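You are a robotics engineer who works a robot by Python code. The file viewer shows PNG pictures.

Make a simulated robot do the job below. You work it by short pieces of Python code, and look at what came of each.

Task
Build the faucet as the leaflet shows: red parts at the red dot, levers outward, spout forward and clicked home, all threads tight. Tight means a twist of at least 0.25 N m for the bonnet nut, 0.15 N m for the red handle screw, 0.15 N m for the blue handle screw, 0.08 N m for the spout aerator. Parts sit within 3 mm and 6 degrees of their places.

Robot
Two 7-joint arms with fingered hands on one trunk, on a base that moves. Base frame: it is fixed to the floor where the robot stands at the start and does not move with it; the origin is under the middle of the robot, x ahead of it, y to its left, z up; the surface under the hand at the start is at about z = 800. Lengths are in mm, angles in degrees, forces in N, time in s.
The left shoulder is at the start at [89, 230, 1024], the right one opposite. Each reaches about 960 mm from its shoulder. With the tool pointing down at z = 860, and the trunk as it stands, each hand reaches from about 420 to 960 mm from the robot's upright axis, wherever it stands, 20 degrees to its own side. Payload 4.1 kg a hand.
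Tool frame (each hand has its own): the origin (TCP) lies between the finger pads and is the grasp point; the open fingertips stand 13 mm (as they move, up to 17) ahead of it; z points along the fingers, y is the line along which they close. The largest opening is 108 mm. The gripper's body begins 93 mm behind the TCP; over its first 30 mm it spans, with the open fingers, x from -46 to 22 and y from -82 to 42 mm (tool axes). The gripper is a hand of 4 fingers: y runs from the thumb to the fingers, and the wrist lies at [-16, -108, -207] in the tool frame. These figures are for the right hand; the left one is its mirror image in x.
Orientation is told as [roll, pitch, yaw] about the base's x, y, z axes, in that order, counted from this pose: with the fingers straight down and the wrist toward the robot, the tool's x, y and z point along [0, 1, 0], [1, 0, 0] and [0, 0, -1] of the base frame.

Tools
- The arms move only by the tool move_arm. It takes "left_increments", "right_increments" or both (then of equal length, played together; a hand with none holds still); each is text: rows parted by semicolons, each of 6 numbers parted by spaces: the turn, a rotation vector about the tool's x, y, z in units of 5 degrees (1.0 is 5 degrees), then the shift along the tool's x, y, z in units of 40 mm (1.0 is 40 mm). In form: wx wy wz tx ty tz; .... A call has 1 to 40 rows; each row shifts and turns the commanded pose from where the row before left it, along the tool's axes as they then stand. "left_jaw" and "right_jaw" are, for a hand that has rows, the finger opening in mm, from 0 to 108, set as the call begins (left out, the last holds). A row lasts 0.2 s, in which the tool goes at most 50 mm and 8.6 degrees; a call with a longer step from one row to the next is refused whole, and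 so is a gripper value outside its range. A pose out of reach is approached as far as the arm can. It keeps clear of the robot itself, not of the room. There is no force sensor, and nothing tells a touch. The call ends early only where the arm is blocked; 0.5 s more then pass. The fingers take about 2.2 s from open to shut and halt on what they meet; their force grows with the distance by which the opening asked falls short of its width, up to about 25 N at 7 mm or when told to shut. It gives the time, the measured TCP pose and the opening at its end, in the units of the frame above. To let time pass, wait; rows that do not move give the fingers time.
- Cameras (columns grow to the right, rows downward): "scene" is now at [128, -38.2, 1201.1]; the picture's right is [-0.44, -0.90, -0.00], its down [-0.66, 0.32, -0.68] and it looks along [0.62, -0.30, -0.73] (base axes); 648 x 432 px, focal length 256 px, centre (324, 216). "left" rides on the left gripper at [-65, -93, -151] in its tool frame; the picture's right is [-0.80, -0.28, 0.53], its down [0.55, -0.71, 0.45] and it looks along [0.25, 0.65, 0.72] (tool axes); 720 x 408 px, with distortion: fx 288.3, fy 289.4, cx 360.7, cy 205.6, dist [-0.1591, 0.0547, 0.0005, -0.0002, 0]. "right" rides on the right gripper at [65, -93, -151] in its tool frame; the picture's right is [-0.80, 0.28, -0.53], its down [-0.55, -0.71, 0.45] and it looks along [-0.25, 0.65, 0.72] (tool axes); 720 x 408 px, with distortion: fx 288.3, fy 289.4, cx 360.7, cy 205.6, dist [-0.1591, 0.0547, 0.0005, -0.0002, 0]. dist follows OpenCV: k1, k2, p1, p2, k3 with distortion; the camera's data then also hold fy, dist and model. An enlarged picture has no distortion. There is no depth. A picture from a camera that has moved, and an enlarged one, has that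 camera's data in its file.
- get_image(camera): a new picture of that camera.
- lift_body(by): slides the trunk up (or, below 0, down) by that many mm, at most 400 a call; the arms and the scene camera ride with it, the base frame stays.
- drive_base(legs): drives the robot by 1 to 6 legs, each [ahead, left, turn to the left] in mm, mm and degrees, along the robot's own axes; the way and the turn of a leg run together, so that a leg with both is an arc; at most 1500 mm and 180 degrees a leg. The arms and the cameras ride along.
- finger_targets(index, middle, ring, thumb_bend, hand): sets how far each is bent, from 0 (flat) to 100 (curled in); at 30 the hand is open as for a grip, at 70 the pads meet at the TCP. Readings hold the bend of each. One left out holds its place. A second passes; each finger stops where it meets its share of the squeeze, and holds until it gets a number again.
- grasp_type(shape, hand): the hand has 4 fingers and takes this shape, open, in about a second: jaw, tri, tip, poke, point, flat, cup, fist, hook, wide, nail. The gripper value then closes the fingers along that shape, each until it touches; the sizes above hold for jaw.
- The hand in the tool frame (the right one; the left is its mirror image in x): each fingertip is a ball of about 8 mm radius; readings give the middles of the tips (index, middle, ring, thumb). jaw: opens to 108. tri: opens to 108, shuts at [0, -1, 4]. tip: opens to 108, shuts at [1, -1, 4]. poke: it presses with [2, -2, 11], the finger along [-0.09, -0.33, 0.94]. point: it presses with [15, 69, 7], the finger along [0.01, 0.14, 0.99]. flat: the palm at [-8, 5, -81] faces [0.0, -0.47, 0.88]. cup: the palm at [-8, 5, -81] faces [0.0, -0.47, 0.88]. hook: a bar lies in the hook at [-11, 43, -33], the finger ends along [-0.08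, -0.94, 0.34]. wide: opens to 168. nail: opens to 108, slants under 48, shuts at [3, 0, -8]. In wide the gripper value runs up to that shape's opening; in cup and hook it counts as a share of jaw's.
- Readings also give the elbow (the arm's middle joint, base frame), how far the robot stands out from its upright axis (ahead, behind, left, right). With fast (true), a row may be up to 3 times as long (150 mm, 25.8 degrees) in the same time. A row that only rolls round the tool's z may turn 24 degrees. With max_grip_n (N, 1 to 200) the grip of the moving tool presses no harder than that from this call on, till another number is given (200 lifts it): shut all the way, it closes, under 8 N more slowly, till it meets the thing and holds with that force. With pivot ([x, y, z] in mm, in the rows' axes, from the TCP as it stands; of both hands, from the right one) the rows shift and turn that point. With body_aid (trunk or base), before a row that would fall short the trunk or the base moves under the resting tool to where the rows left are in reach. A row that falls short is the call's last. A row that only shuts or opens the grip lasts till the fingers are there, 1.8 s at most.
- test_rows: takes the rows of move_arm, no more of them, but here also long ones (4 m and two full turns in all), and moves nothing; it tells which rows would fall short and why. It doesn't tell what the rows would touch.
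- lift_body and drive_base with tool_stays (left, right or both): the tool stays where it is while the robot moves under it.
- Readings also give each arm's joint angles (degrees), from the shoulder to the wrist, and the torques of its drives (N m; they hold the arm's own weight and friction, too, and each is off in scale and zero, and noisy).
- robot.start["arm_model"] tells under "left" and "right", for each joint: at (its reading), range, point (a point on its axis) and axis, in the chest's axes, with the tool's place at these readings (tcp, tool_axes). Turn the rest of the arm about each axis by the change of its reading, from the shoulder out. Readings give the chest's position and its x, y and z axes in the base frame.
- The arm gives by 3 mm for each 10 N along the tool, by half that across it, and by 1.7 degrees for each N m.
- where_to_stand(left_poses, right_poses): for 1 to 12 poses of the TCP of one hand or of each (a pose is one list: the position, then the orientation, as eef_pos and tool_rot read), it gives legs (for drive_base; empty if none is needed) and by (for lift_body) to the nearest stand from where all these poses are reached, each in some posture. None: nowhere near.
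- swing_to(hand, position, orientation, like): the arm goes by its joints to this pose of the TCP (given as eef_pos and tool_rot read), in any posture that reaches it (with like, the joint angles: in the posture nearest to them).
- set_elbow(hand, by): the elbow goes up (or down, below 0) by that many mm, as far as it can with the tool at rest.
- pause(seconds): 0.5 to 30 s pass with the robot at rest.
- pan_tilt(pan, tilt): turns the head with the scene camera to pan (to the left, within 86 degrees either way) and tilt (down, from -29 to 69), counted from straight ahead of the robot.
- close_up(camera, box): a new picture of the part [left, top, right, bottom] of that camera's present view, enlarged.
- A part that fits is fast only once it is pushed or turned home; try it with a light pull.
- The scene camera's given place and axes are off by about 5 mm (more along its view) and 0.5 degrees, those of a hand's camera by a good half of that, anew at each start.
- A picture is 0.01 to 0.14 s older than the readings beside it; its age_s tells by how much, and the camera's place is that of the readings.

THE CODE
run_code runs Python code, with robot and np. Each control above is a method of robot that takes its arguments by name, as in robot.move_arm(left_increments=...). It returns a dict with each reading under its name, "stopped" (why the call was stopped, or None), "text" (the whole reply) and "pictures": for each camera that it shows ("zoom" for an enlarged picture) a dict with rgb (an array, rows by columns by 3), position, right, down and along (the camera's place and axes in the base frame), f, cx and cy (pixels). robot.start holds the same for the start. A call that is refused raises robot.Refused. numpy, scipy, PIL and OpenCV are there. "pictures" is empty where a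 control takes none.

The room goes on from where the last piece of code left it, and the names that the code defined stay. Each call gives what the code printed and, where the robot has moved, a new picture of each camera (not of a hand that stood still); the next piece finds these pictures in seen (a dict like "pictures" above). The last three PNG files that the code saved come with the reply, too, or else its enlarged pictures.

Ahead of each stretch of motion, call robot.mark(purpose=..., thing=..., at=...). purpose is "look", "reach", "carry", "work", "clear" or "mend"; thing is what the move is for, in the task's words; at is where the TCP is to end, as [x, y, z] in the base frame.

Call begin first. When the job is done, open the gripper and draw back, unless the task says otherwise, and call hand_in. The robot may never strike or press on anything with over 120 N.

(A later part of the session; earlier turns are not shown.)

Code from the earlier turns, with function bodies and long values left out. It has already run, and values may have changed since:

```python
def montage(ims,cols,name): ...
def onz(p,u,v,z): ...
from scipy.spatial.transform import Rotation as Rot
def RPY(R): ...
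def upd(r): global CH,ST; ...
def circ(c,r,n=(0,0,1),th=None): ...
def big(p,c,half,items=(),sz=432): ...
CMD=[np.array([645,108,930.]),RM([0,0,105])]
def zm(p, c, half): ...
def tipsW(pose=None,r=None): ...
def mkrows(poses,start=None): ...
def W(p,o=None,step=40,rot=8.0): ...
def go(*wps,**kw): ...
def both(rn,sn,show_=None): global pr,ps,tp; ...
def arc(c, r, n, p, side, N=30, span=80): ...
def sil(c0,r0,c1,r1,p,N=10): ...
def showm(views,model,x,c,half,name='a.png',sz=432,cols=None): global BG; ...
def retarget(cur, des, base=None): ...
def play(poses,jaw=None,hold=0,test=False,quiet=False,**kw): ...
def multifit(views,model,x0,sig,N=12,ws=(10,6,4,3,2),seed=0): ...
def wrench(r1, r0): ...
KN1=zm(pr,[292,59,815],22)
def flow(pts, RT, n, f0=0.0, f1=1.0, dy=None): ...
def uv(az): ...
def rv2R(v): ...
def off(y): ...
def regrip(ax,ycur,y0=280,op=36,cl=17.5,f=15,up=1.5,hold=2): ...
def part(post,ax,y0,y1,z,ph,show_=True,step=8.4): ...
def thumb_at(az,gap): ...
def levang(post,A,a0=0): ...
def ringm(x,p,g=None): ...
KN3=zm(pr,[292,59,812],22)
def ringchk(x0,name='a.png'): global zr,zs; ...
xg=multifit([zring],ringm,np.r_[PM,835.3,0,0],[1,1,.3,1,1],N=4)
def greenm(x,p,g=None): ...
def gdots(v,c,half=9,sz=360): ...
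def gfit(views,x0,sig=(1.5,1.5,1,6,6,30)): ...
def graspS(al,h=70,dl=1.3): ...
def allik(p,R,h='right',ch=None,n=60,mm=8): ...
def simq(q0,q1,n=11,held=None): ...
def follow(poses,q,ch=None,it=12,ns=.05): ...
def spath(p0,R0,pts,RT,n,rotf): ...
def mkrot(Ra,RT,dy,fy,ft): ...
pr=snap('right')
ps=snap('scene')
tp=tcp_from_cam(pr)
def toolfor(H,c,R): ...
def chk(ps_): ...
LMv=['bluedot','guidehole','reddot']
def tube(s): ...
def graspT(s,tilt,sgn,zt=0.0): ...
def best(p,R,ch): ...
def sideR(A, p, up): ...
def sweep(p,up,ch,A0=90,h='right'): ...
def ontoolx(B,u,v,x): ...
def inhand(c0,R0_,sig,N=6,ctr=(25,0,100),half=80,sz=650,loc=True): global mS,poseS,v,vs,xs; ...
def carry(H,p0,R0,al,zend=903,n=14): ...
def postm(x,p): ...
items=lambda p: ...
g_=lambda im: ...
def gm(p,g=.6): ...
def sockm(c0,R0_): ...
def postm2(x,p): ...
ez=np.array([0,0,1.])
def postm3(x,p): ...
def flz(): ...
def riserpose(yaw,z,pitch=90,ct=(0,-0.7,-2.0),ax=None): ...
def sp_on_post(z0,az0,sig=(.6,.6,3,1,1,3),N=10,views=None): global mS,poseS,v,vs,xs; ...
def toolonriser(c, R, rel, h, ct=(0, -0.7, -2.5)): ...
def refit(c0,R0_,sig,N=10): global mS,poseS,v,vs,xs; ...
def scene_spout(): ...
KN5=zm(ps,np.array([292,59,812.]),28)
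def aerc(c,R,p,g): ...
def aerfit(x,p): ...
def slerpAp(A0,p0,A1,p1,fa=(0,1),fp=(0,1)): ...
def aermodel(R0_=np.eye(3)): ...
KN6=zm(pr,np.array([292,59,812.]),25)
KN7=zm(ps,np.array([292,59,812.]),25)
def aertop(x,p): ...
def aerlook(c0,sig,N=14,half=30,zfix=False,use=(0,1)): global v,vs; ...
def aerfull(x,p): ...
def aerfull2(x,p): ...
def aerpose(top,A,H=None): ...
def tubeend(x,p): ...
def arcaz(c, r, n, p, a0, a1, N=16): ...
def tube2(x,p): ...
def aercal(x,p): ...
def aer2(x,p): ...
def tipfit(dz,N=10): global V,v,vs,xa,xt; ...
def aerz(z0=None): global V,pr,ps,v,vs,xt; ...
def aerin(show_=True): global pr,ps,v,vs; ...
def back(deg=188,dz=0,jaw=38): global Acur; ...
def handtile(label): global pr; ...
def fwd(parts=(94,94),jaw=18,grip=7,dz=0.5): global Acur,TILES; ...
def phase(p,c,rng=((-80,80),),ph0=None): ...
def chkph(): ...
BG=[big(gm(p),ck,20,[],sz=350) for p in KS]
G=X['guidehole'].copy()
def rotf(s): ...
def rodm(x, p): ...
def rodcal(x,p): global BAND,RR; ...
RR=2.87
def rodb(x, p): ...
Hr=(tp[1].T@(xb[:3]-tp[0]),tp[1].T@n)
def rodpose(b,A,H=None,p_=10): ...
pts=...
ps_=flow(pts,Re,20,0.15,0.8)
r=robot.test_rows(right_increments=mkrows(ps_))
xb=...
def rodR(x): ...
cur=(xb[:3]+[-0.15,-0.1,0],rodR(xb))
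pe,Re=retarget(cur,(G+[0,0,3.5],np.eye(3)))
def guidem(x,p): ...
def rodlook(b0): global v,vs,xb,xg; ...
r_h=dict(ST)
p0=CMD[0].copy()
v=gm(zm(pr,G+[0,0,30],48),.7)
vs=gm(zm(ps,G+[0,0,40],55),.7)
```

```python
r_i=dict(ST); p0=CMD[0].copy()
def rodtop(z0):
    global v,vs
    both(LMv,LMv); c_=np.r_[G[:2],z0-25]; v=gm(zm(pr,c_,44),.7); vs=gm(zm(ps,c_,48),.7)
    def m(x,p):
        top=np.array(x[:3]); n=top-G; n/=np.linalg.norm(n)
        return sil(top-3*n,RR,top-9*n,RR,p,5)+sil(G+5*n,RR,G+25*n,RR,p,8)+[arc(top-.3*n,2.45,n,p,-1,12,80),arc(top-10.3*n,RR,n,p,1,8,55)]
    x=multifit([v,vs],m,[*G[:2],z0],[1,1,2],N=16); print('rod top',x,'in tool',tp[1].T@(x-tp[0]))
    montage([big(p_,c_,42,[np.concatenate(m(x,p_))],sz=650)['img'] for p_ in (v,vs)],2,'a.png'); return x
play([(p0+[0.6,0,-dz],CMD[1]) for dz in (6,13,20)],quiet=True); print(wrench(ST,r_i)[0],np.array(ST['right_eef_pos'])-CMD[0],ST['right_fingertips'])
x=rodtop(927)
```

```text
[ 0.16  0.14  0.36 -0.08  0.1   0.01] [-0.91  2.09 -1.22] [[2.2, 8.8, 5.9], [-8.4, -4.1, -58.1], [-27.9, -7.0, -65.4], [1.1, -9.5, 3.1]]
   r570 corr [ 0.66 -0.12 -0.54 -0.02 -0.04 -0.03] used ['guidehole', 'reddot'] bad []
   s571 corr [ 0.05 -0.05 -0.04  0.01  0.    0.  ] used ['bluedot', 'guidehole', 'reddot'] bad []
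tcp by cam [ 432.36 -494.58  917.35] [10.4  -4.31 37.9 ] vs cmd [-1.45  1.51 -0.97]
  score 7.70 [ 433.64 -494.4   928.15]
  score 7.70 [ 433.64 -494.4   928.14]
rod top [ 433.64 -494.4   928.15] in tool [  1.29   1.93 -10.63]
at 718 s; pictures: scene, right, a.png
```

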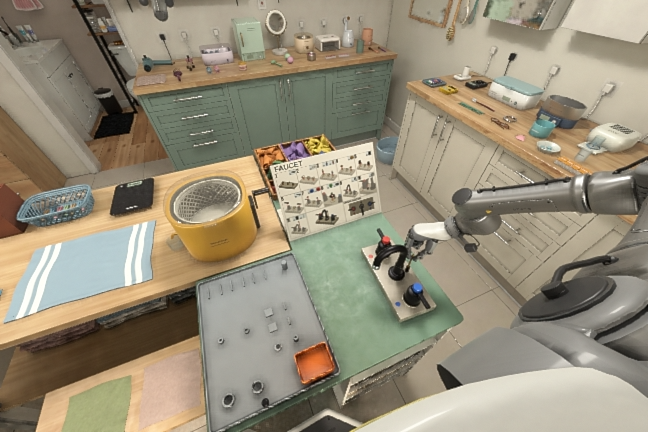

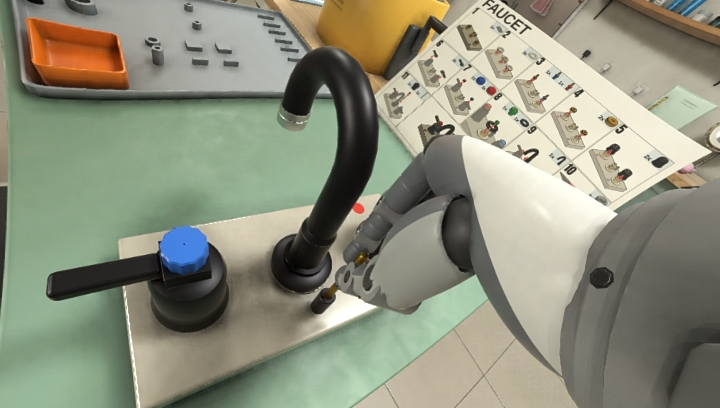

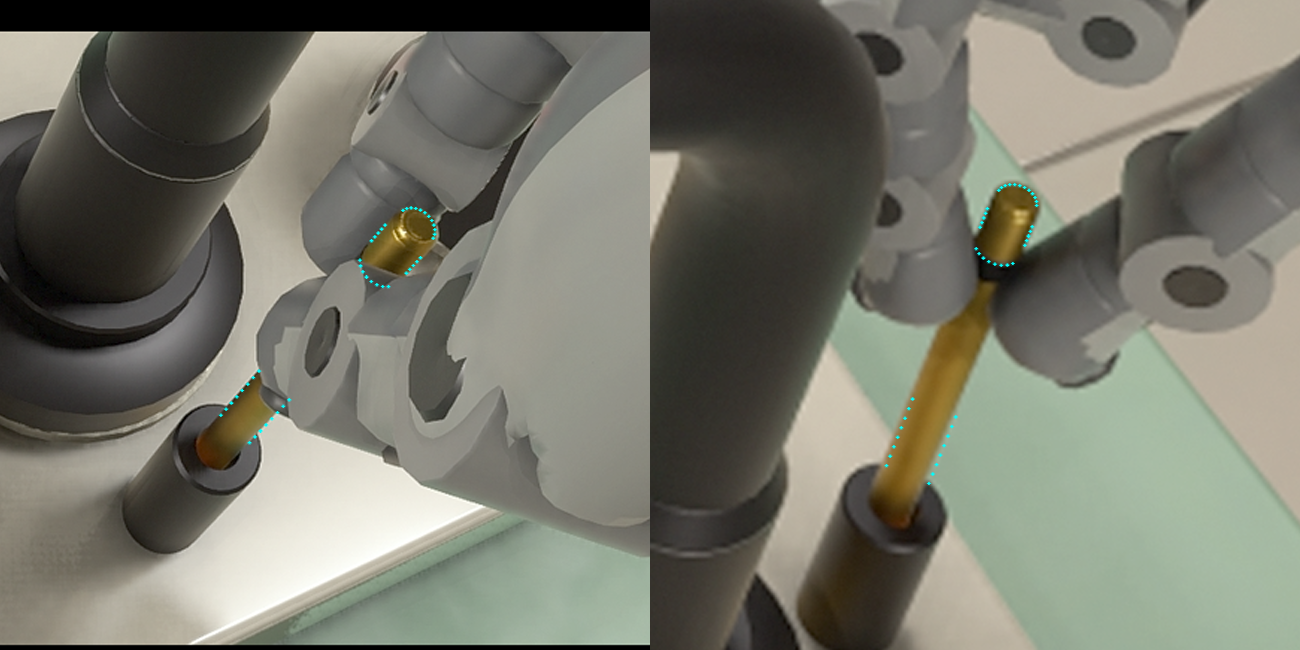

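```python
r_i=dict(ST); p0=CMD[0].copy()
play([(p0+[-1.2,0,-dz],CMD[1]) for dz in (3.5,7)],quiet=True); print(wrench(ST,r_i)[0],np.array(ST['right_eef_pos'])-CMD[0],ST['right_fingertips'])
x=rodtop(923)
```

```text
[ 1.07 -1.32 -1.73 -0.07 -0.05 -0.03] [-1.81  2.69  0.78] [[1.6, 6.3, 4.0], [-8.4, -4.1, -58.1], [-27.9, -7.0, -65.4], [1.0, -7.6, 2.7]]
   r572 corr [-1.48 -0.01  0.2   0.01  0.    0.02] used ['guidehole', 'reddot'] bad []
   s573 corr [0.01 0.03 0.01 0.01 0.01 0.01] used ['bluedot', 'guidehole', 'reddot'] bad []
tcp by cam [ 430.74 -494.37  910.54] [10.49 -4.31 37.96] vs cmd [-1.87  1.71 -0.78]
  score 5.91 [ 432.68 -494.39  926.57]
  score 5.91 [ 432.53 -494.47  925.38]
rod top [ 432.68 -494.39  926.57] in tool [  1.71   2.72 -15.83]
at 719 s; pictures: scene, right, a.png
```

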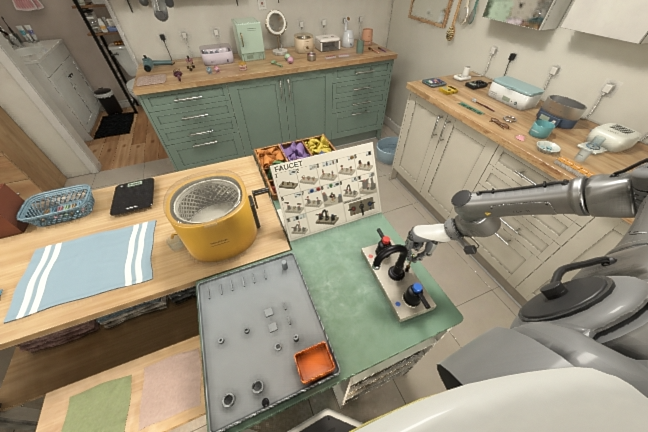

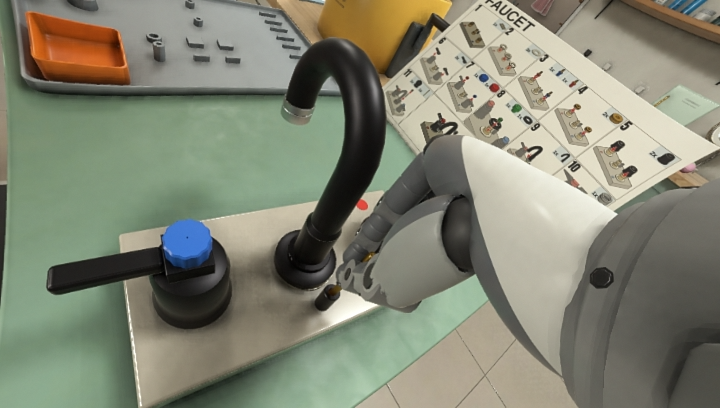

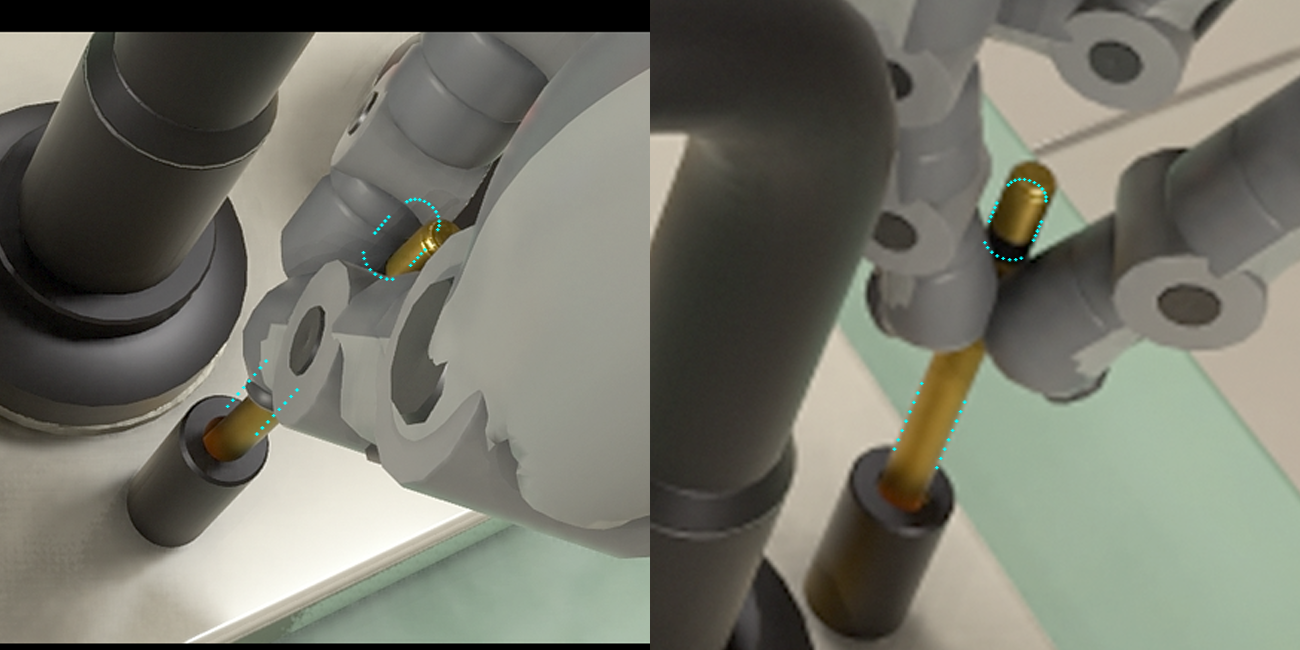

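```python
robot.mark(purpose='clear',thing='lift rod',at=(CMD[0]+[0,0,40]).tolist())
play([],hold=1,jaw=20,quiet=True); print(ST['right_fingertips'],ST['right_opening'])
def rodtop(z0,sg=(2.5,2.5,2),xy=None):
    global v,vs
    both(LMv,LMv); c_=np.r_[G[:2],z0-25]; v=gm(zm(pr,c_,44),.7); vs=gm(zm(ps,c_,48),.7)
    def m(x,p):
        top=np.array(x[:3]); n=top-G; n/=np.linalg.norm(n); G2=G+np.r_[x[3:5],0]
        return sil(top-3*n,RR,top-20*n,RR,p,8)+sil(G2+5*n,RR,G2+25*n,RR,p,8)+[arc(top-.3*n,2.45,n,p,-1,12,80),arc(top-10.3*n,RR,n,p,1,8,55),arc(top-13.4*n,RR,n,p,1,8,55)]
    x=multifit([v,vs],m,[*(G[:2] if xy is None else xy),z0,0,0],[*sg,.5,.5],N=30); print('rod top',x,'in tool',tp[1].T@(x[:3]-tp[0]))
    montage([big(p_,c_,42,[np.concatenate(m(x,p_))],sz=650)['img'] for p_ in (v,vs)],2,'a.png'); return x
x=rodtop(926.5)
```

```text
[[-0.1, 17.5, 3.6], [-9.2, -3.2, -53.4], [-27.5, -8.3, -59.6], [-0.8, -19.2, 2.4]] 24.3
   r574 corr [-1.41  0.04  0.23  0.02 -0.01  0.01] used ['guidehole', 'reddot'] bad []
   s575 corr [ 0.04 -0.    0.02  0.01 -0.   -0.01] used ['bluedot', 'guidehole', 'reddot'] bad []
tcp by cam [ 431.19 -494.6   910.48] [10.43 -4.3  37.95] vs cmd [-1.42  1.49 -0.84]
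  score 7.25 [ 434.69 -497.46  925.49   -0.31    0.58]
  score 7.24 [ 434.65 -497.47  925.53   -0.31    0.58]
rod top [ 434.69 -497.46  925.49   -0.31    0.58] in tool [ -1.64   2.12 -15.45]
at 721 s; pictures: scene, right, a.png
```

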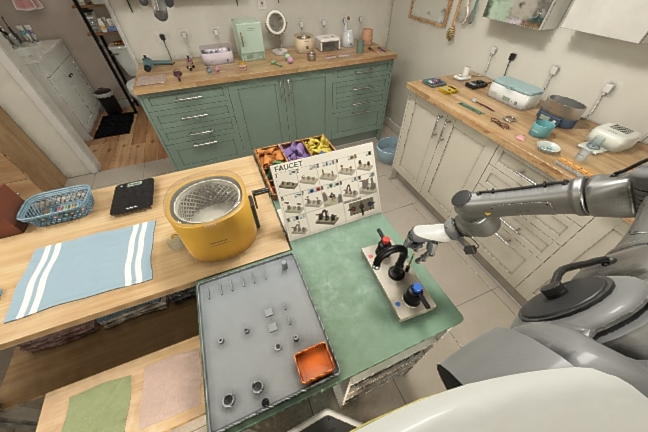

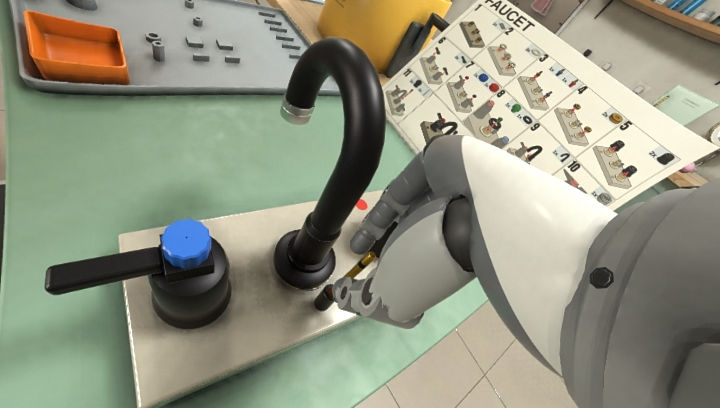

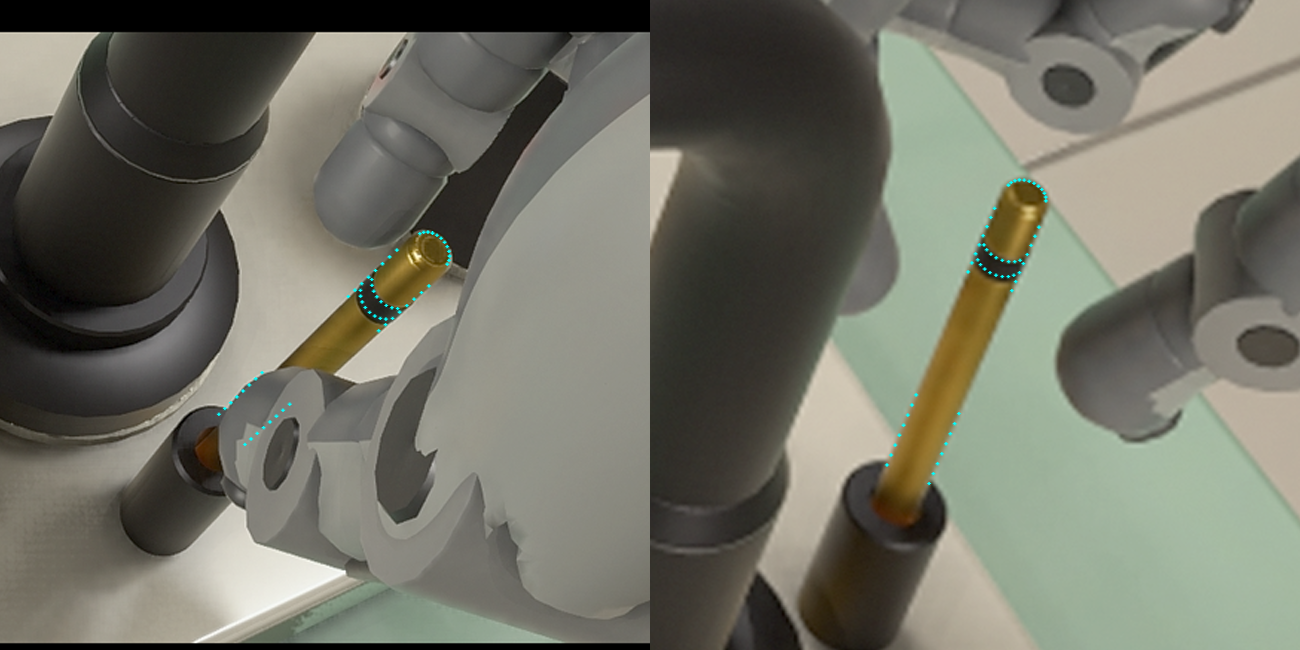

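```python
top=x[:3]; n=top-G; n/=np.linalg.norm(n); pm=np.array([1.0,-0.9,3.6]); zp=(tp[0]+tp[1]@pm)[2]
Pr=top-n*(top[2]-zp)/n[2]; d1=Pr-(tp[0]+tp[1]@pm); d1[2]=0; d2=np.r_[G[:2]-Pr[:2],0]; print(d1,d2)
robot.mark(purpose='work',thing='lift rod',at=(CMD[0]+d1+d2).tolist())
go(W(CMD[0]+d1,None),jaw=12,quiet=True); print(ST['right_fingertips'],ST['right_opening'])
x=rodtop(925.5,sg=(1,1,1),xy=top[:2])
top=x[:3]; n=top-G; n/=np.linalg.norm(n); zp=(tp[0]+tp[1]@pm)[2]; Pr=top-n*(top[2]-zp)/n[2]; print('rod at pinch, tool frame',tp[1].T@(Pr-tp[0]))
```

```text
[ 4.26 -2.92  0.  ] [-1.98  2.18  0.  ]
[[1.2, 12.5, 3.2], [-9.1, -4.0, -51.3], [-27.5, -8.3, -59.6], [0.8, -13.9, 2.9]] 13.5
   r576 corr [ 0.25 -0.32  0.25  0.01  0.   -0.01] used ['guidehole', 'reddot'] bad []
   s577 corr [ 0.04 -0.01  0.03  0.01  0.   -0.01] used ['bluedot', 'guidehole', 'reddot'] bad []
tcp by cam [ 435.76 -497.13  911.13] [10.38 -4.3  37.91] vs cmd [-1.11  1.87 -0.19]
  score 7.64 [ 434.59 -497.41  925.53    0.29   -0.34]
  score 7.64 [ 434.6  -497.41  925.53    0.3    -0.33]
rod top [ 434.59 -497.41  925.53    0.29   -0.34] in tool [  3.09  -0.01 -14.11]
rod at pinch, tool frame [ 0.94 -1.42  3.55]
at 722 s; pictures: scene, right, a.png
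```

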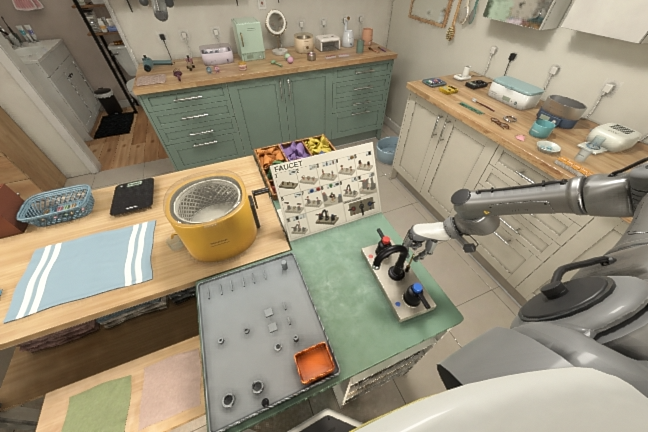

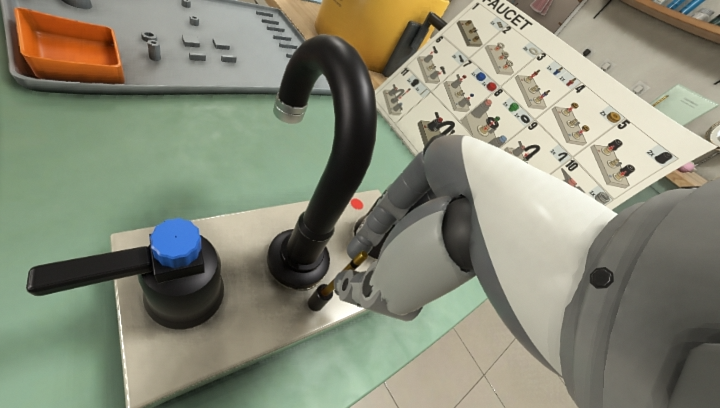

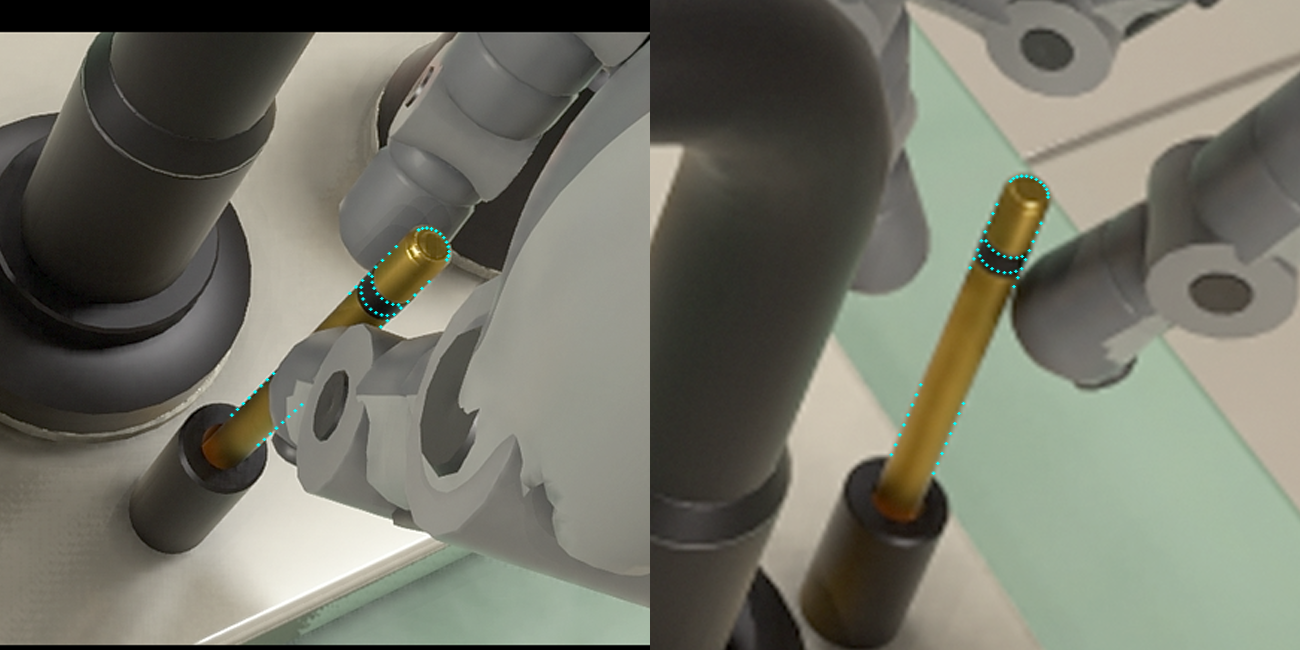

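```python
play([],hold=1,jaw=0,max_grip_n=14,quiet=True); print(ST['right_fingertips'],ST['right_opening'])
d2=np.r_[G[:2]-Pr[:2],0]
go(W(CMD[0]+d2,None),quiet=True); r_j=dict(ST); print(np.array(ST['right_eef_pos'])-CMD[0],ST['right_fingertips'])
x=rodtop(925.5,sg=(1.5,1.5,1))
```

```text
[[1.1, 7.6, 4.4], [-9.4, -4.1, -57.2], [-27.0, -7.4, -65.2], [1.2, -9.4, 3.0]] 0.6
[-0.94  3.03 -0.02] [[1.7, 7.1, 5.3], [-9.4, -4.9, -62.1], [-27.2, -5.0, -70.7], [1.3, -10.3, 3.4]]
   r578 corr [ 0.49 -0.73 -0.44 -0.05  0.04  0.01] used ['guidehole', 'reddot'] bad []
   s579 corr [ 0.03 -0.01 -0.    0.    0.    0.  ] used ['bluedot', 'guidehole', 'reddot'] bad []
tcp by cam [ 432.92 -494.97  911.19] [10.48 -4.25 37.94] vs cmd [-2.01  1.87 -0.13]
  score 7.11 [ 430.85 -491.31  925.8    -0.28    0.25]
  score 7.11 [ 430.85 -491.31  925.8    -0.27    0.26]
rod top [ 430.85 -491.31  925.8    -0.28    0.25] in tool [  6.73   1.7  -13.53]
at 724 s; pictures: scene, right, a.png
```

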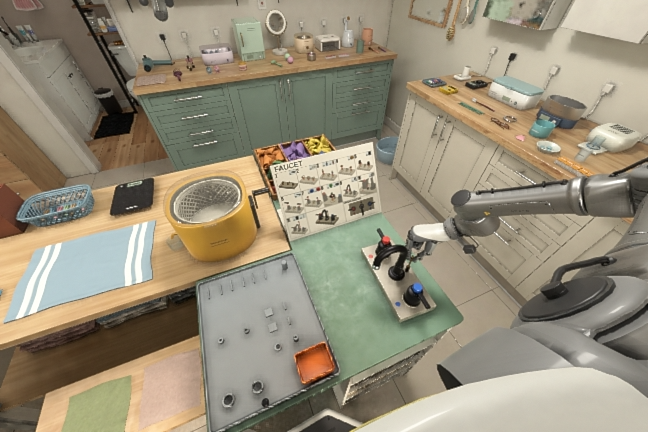

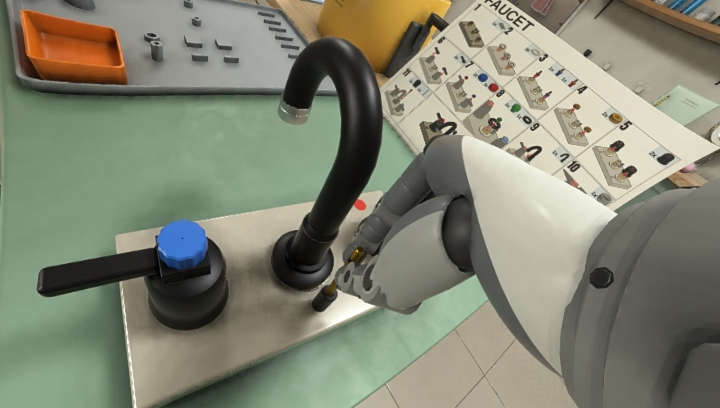

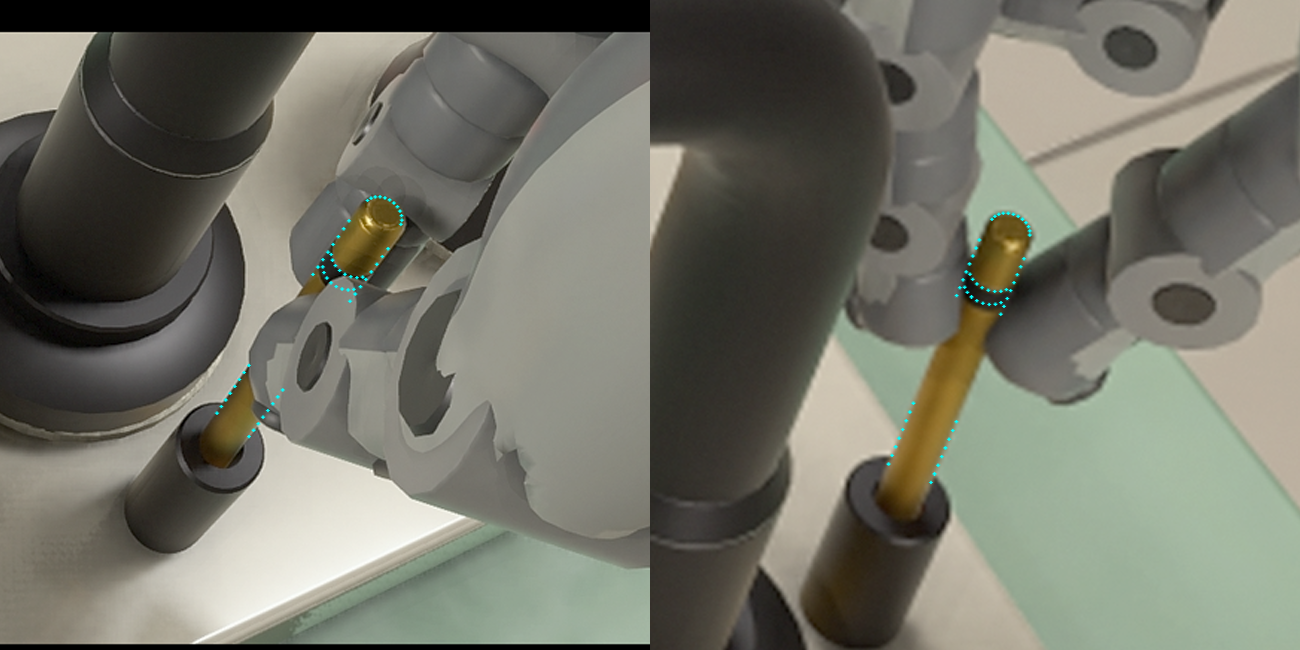

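```python
KP=dict(rt=6.0,h=21.5,rm=10.2,hm=17.5,rn=8.2,hn=9.5,rb=8.0)
def knobc(c,n,p,g):
    th=np.linspace(0,2*np.pi,30,endpoint=False); el=np.degrees(np.arcsin((p['position']-c)@n/np.linalg.norm(p['position']-c)))
    L=[circ(c+g['h']*n,g['rt'],n,th)]
    if el>62: L.append(circ(c+g['hm']*n,g['rm'],n,np.linspace(0,2*np.pi,44,endpoint=False)))
    else: L+=[arcaz(c+g['hm']*n,g['rm'],n,p,-135,135,36),arcaz(c+g['hn']*n,g['rn'],n,p,-60,60,16),arcaz(c+.2*n,g['rb'],n,p,-70,70,18)]
    return L
def knobcal(x,p): return knobc(np.array(x[:3]),ez,p,dict(zip(KP.keys(),x[3:])))
for K in (KN6,KN1,KN3):
    pass
xk=multifit([gm(KN6),gm(KN7),gm(KN5)],knobcal,[290,58.5,803.1,*KP.values()],[1.5,1.5,.5,.4,1.5,.3,1.5,.4,1.5,.4],N=40)
showm([gm(KN6),gm(KN7),gm(KN5),gm(KN1)],knobcal,xk,xk[:3]+[0,0,12],22,sz=450,cols=2)
```

```text
score 6.86 [287.34  56.82 803.91   6.22  20.84   9.43  17.98   8.24   9.5    7.28]
  score 6.32 [287.68  57.05 804.15   6.11  20.25   9.42  16.06   8.74   9.92   7.33]
at 724 s; pictures: a.png
```

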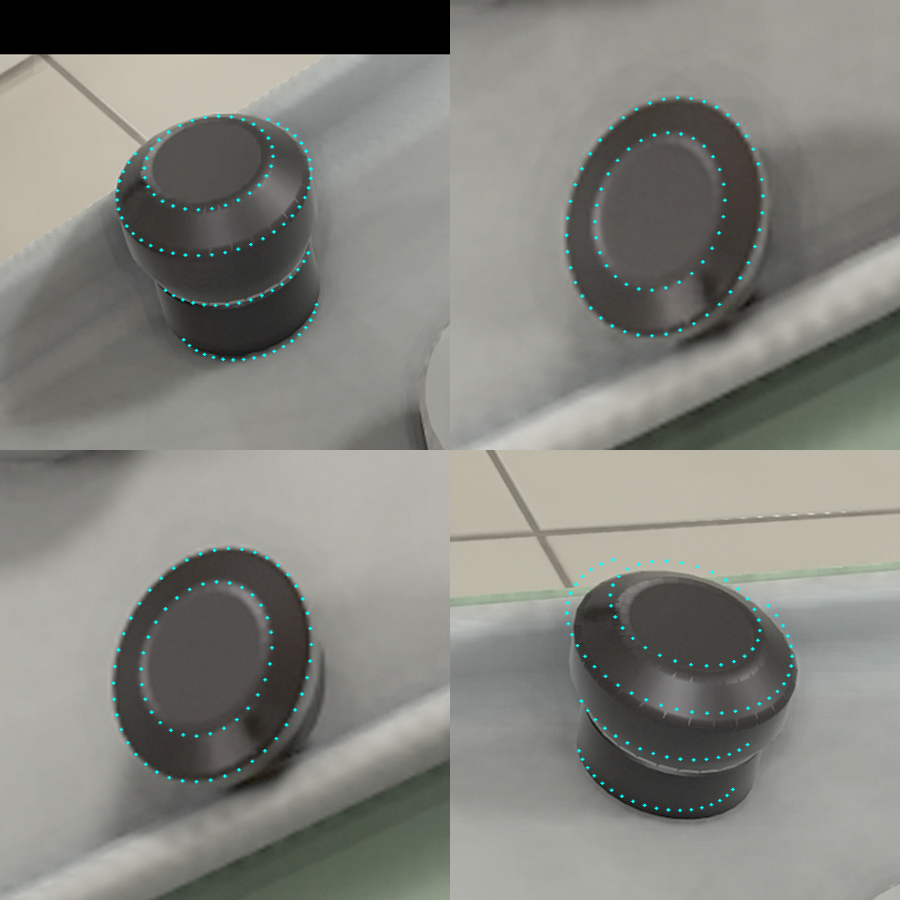

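```python
KP=dict(zip(KP.keys(),xk[3:])); KP['rt']=6.0; KN=np.array([287.5,56.85,803.1]); print(KP)
B=BG[1]; print('rim inner foot/top',onz(B,160,362,805),onz(B,440,238,805),onz(B,160,385,811),onz(B,440,255,811))
B=BG[2]; print('rim top',onz(B,160,375,811),onz(B,440,255,811))
for A in (-5,5,15):
    R_=sideR(A,10,1); t=KN+[0,0,15.5]
    print(A,'index tip',t+R_@[0,21.5,0],'thumb',t+R_@[0,-21.5,0])
Rn=sideR(-3,10,1); pkn=KN+[0,0,15.5]-Rn@np.array([0.3,-0.9,3.6]); hvn=pkn+[0,0,30]
p0=CMD[0].copy()
pts=[p0+[1,-2,22],p0+[12,-8,65],np.array([478,-490,1022.]),np.array([494,-380,1030.]),np.array([450,-170,985.]),np.array([340,10,905.]),hvn]
ps_=flow(pts,Rn,24,0.2,0.62)
for (p,R_),(q,ok,m,e) in zip(ps_,follow(ps_,np.array(ST['right_joint angles']),it=20)): print(p.round(0),RPY(R_).round(0),q.round(0),ok,round(m),e.round(0))
r=robot.test_rows(right_increments=mkrows(ps_)); print(r['text'])
```

```text
{'rt': 6.0, 'h': np.float64(20.84001203646836), 'rm': np.float64(9.429230065813973), 'hm': np.float64(17.980396682513447), 'rn': np.float64(8.243813362838585), 'hn': np.float64(9.504021661263588), 'rb': np.float64(7.27658123382244)}
rim inner foot/top [281.64  67.   805.  ] [279.15  39.17 805.  ] [278.8  66.8 811. ] [276.77  39.09 811.  ]
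rim top [279.37  66.44 811.  ] [276.87  39.16 811.  ]
-5 index tip [289.37  78.27 818.6 ] thumb [285.63  35.43 818.6 ]
5 index tip [285.63  78.27 818.6 ] thumb [289.37  35.43 818.6 ]
15 index tip [281.94  77.62 818.6 ] thumb [293.06  36.08 818.6 ]
max step 44.6 max rot 4.88
[ 435. -498.  925.] [10. -4. 38.] [ 16.  87. -55.  98. 138. -26. -65.] True 26 [ 139. -617. 1369.]
[ 437. -500.  943.] [10. -4. 38.] [ 13.  88. -49. 100. 134. -27. -61.] True 30 [ 129. -619. 1376.]
[ 443. -504.  966.] [10. -4. 38.] [ 10.  89. -44. 101. 132. -29. -57.] True 32 [ 122. -620. 1385.]
[ 454. -503.  991.] [10. -4. 38.] [  9.  91. -40. 102. 129. -31. -52.] True 35 [ 120. -621. 1394.]
[ 473. -495. 1017.] [10. -4. 39.] [ 11.  91. -38. 104. 125. -34. -47.] True 39 [ 125. -620. 1398.]
[ 483. -477. 1025.] [10. -4. 44.] [ 13.  88. -36. 104. 121. -39. -45.] True 40 [ 133. -619. 1385.]
[ 490. -442. 1028.] [10. -3. 49.] [ 16.  86. -36. 107. 116. -41. -41.] True 37 [ 145. -616. 1371.]
[ 494. -397. 1030.] [10. -3. 54.] [ 19.  83. -38. 111. 109. -43. -36.] True 33 [ 160. -611. 1356.]
[ 493. -357. 1029.] [10. -2. 58.] [ 22.  80. -40. 114. 104. -46. -33.] True 30 [ 176. -605. 1340.]
[ 489. -317. 1024.] [10. -2. 63.] [ 25.  76. -42. 117.  99. -48. -30.] True 27 [ 193. -596. 1322.]
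[ 481. -275. 1015.] [10. -2. 68.] [ 27.  72. -45. 119.  94. -50. -27.] True 25 [ 210. -585. 1301.]
[ 470. -235. 1004.] [10. -1. 73.] [ 29.  67. -48. 121.  89. -52. -25.] True 23 [ 228. -570. 1279.]
[ 458. -195.  993.] [10. -1. 78.] [ 31.  63. -52. 122.  85. -54. -23.] True 22 [ 246. -552. 1258.]
[ 446. -158.  981.] [10. -0. 83.] [ 32.  58. -55. 122.  81. -56. -23.] True 22 [ 264. -532. 1238.]
[ 430. -122.  970.] [10.  0. 87.] [ 34.  53. -58. 123.  77. -57. -21.] True 21 [ 278. -510. 1218.]
[412. -88. 957.] [10.  0. 87.] [ 33.  49. -61. 124.  70. -57. -16.] True 20 [ 280. -491. 1196.]
[392. -57. 944.] [10.  0. 87.] [ 31.  45. -64. 124.  64. -57. -12.] True 20 [ 279. -471. 1173.]
[372. -30. 930.] [10.  0. 87.] [ 30.  41. -66. 124.  58. -58.  -8.] True 20 [ 274. -451. 1151.]
[353.  -6. 916.] [10.  0. 87.] [ 28.  37. -69. 123.  52. -58.  -6.] True 21 [ 267. -432. 1132.]
[337.  14. 902.] [10.  0. 87.] [ 27.  34. -71. 122.  48. -59.  -4.] True 22 [ 258. -416. 1116.]
[322.  29. 888.] [10.  0. 87.] [ 25.  31. -72. 120.  45. -58.  -3.] True 24 [ 248. -402. 1102.]
[308.  42. 873.] [10.  0. 87.] [ 23.  29. -74. 119.  42. -58.  -3.] True 25 [ 238. -390. 1091.]
[297.  51. 861.] [10.  0. 87.] [ 22.  28. -75. 117.  39. -57.  -3.] True 27 [ 229. -381. 1083.]
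[288.  58. 852.] [10.  0. 87.] [ 21.  27. -76. 116.  38. -57.  -3.] True 28 [ 221. -375. 1077.]
every row is in reach
right fingertips at the last pose, as now bent (base frame): [[287.0, 68.0, 850.0], [308.0, 55.0, 914.0], [328.0, 52.0, 920.0], [287.0, 51.0, 852.0]]
at 724 s; pictures: scene
```

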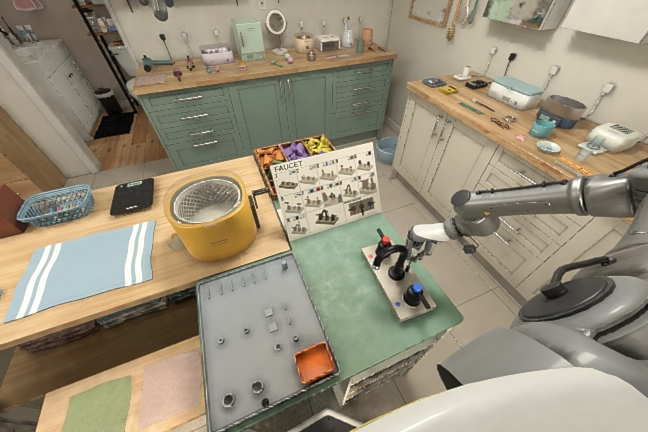

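```python
robot.mark(purpose='clear',thing='lift rod',at=ps_[1][0].tolist())
play([tuple(CMD)]+ps_[:2],jaw=17,quiet=True)
x=rodtop(925.5,sg=(2,2,1)); ROD2=x[:3].copy()
robot.mark(purpose='reach',thing='knob',at=pkn.tolist())
play(ps_[2:],jaw=31,max_grip_n=7)
both(LMv,LMv)
def knobm(x,p): return knobc(np.array(x[:3]),rv2R(np.array([x[3],x[4],0.]))[:,2],p,KP)
ck=KN+[0,0,12]; v=gm(zm(pr,ck,26)); vs=gm(zm(ps,ck+[0,0,15],40))
xh=multifit([v],knobm,[*KN,0,0],[2,2,.5,.01,.01],N=20); xs_=multifit([vs],knobm,[*KN,0,0],[1,1,.01,.01,.01],N=8)
A=[big(v,ck,26,[np.concatenate(knobm(xh,v))],sz=600),big(vs,ck+[0,0,15],38,[np.concatenate(knobm(xs_,vs)),tipsW(tp)[[0,3]]],sz=600)]
montage([a['img'] for a in A],2,'b.png')
```

```text
r580 corr [ 0.02 -0.27  0.39  0.01  0.03  0.01] used ['guidehole', 'reddot'] bad []
   s581 corr [ 0.04 -0.03 -0.02  0.01  0.01  0.01] used ['bluedot', 'guidehole', 'reddot'] bad []
tcp by cam [ 435.53 -498.06  943.07] [10.26 -4.26 37.94] vs cmd [-1.68  2.2  -0.23]
  score 7.22 [ 431.75 -494.65  925.52   -0.03   -0.41]
  score 7.18 [ 431.79 -494.68  925.65   -0.05   -0.41]
rod top [ 431.75 -494.65  925.52   -0.03   -0.41] in tool [ 1.83 -2.19 18.05]
t 731.0 pos [289.4, 61.1, 854.5] rot [9.9, -0.2, 86.7] open 28.9 stop None
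  q [31.6, 29.8, -87.8, 116.6, 34.4, -47.8, 10.8] elbow [279.9, -382.7, 1110.1] chest [5.7, -1.8, 1401.3]
  tips [[0.4, 23.9, 4.0], [-8.3, -4.5, -50.7], [-27.4, -8.5, -60.1], [-1.5, -23.0, 3.3]] bend [58.0, 93.0, 95.0, 60.0] tq [10.13, -0.43, 5.84, 4.94, -0.69, 0.96, -0.04]
  cmd [288.47  57.7  852.09] [10.  0. 87.] dev [0.93 3.4  2.41]
   s583 corr [ 0.01 -0.01  0.01  0.   -0.   -0.  ] used ['reddot'] bad []
tcp by cam [289.29  60.44 854.26] [ 9.9  -0.18 86.82] vs cmd [0.82 2.74 2.17]
  score 5.13 [287.5   56.48 803.09   0.    -0.  ]
  score 5.12 [287.5   56.48 803.09   0.    -0.  ]
  score 7.26 [287.54  56.97 803.1   -0.     0.  ]
  score 7.26 [287.54  56.97 803.1   -0.     0.  ]
at 731 s; pictures: scene, right, a.png, b.png
```

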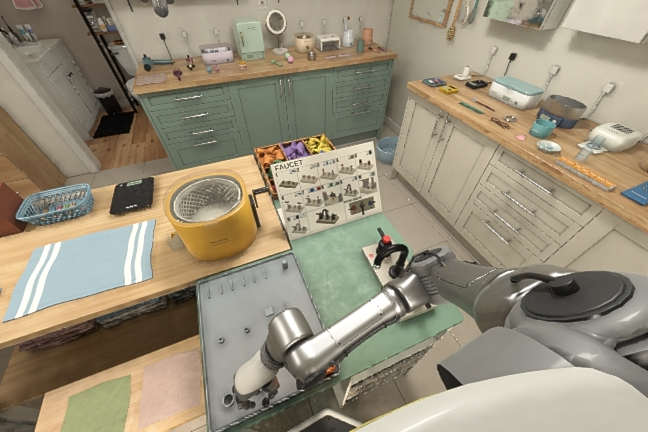

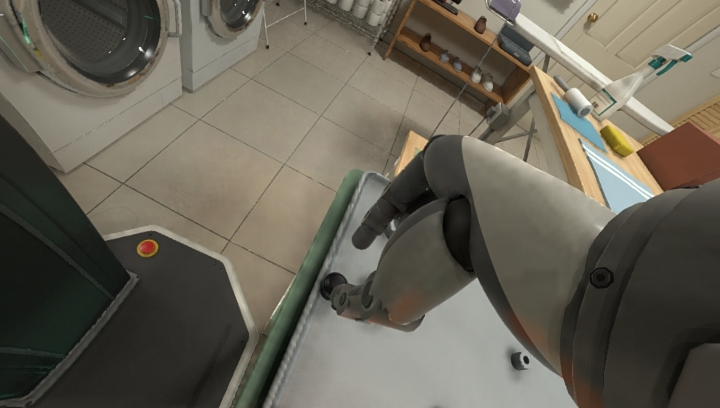

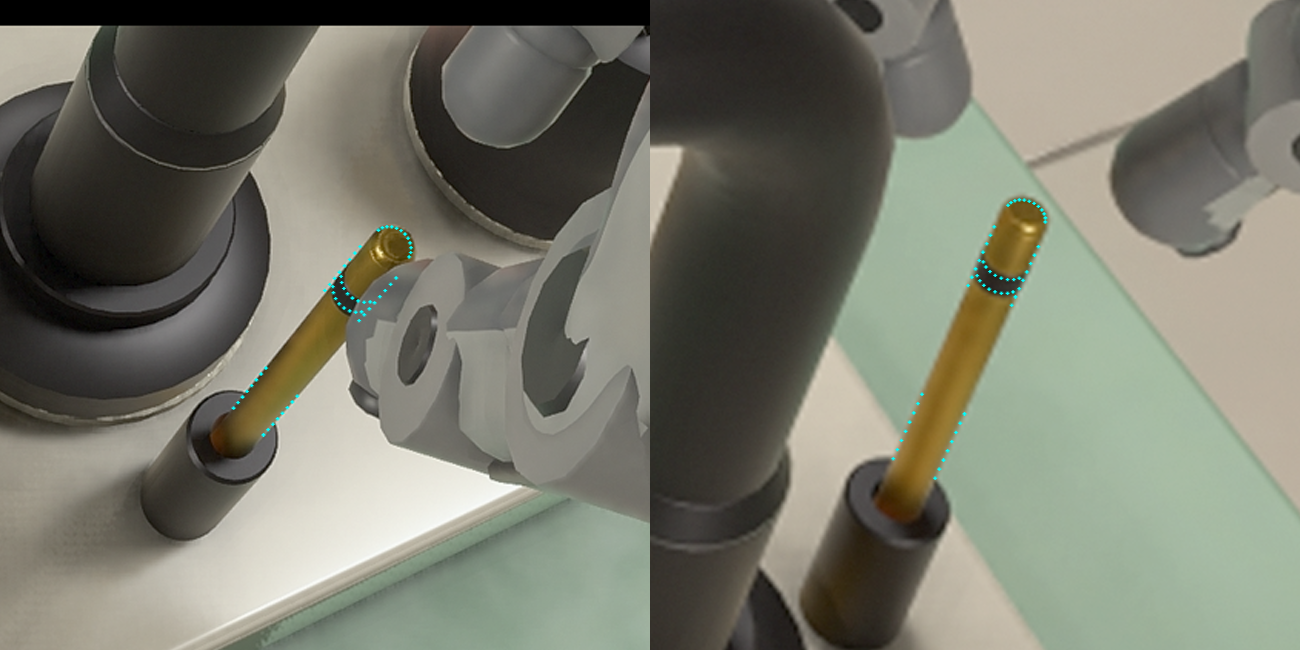

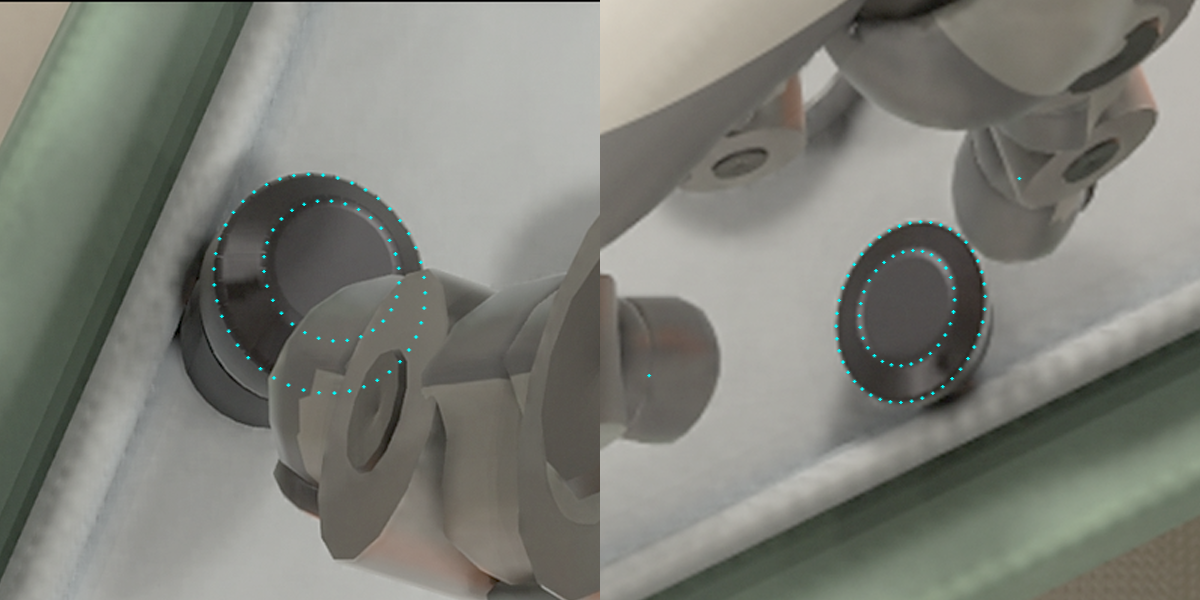

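```python
pm=np.array([0.0,-0.5,3.6]); d=np.array([287.6,56.6,818.4])-(tp[0]+tp[1]@pm); print(d)
p0=CMD[0].copy(); r_k=dict(ST)
play([(p0+d*np.array([a,a,b]),Rn) for a,b in ((.8,.42),(1,.8),(1,1))],quiet=True); print(wrench(ST,r_k)[0],np.array(ST['right_eef_pos'])-CMD[0],ST['right_fingertips'],ST['right_opening'])
both(LMv,LMv); v=gm(zm(pr,ck,28)); vs=gm(zm(ps,ck+[0,0,5],34))
xh=multifit([v],knobm,[*KN,0,0],[1.5,1.5,1.2,.01,.01],N=20); xs_=multifit([vs],knobm,[*KN,0,0],[1,1,.01,.01,.01],N=8)
print('knob h15 in tool',tp[1].T@(xh[:3]+[0,0,15]-tp[0]),'scene',tp[1].T@(xs_[:3]+[0,0,15]-tp[0]))
A=[big(v,ck,26,[np.concatenate(knobm(xh,v)),tipsW(tp)[[0,3]]],sz=600),big(vs,ck+[0,0,5],32,[np.concatenate(knobm(xs_,vs)),tipsW(tp)[[0,3]]],sz=600)]
montage([a['img'] for a in A],2,'a.png')
```

```text
[ -1.04  -3.38 -32.31]
[-0.48  0.22 -0.3  -0.06 -0.09 -0.03] [0.38 2.08 0.82] [[0.4, 23.9, 4.0], [-8.3, -4.5, -50.7], [-27.4, -8.5, -60.1], [-1.5, -23.0, 3.3]] 28.9
   s585 corr [-0.03 -0.02  0.08  0.    0.01 -0.01] used ['guidehole', 'reddot'] bad []
tcp by cam [287.36  57.41 820.95] [10.06 -0.18 86.75] vs cmd [-0.06  3.09  1.17]
  score 6.92 [286.92  57.81 802.29   0.    -0.  ]
  score 6.92 [286.93  57.83 802.25   0.    -0.  ]
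  score 7.02 [287.48  56.73 803.1    0.     0.  ]
  score 7.02 [287.47  56.74 803.1    0.     0.  ]
knob h15 in tool [-0.19  0.36  3.69] scene [-0.65 -0.68  2.78]
at 732 s; pictures: scene, right, a.png
```

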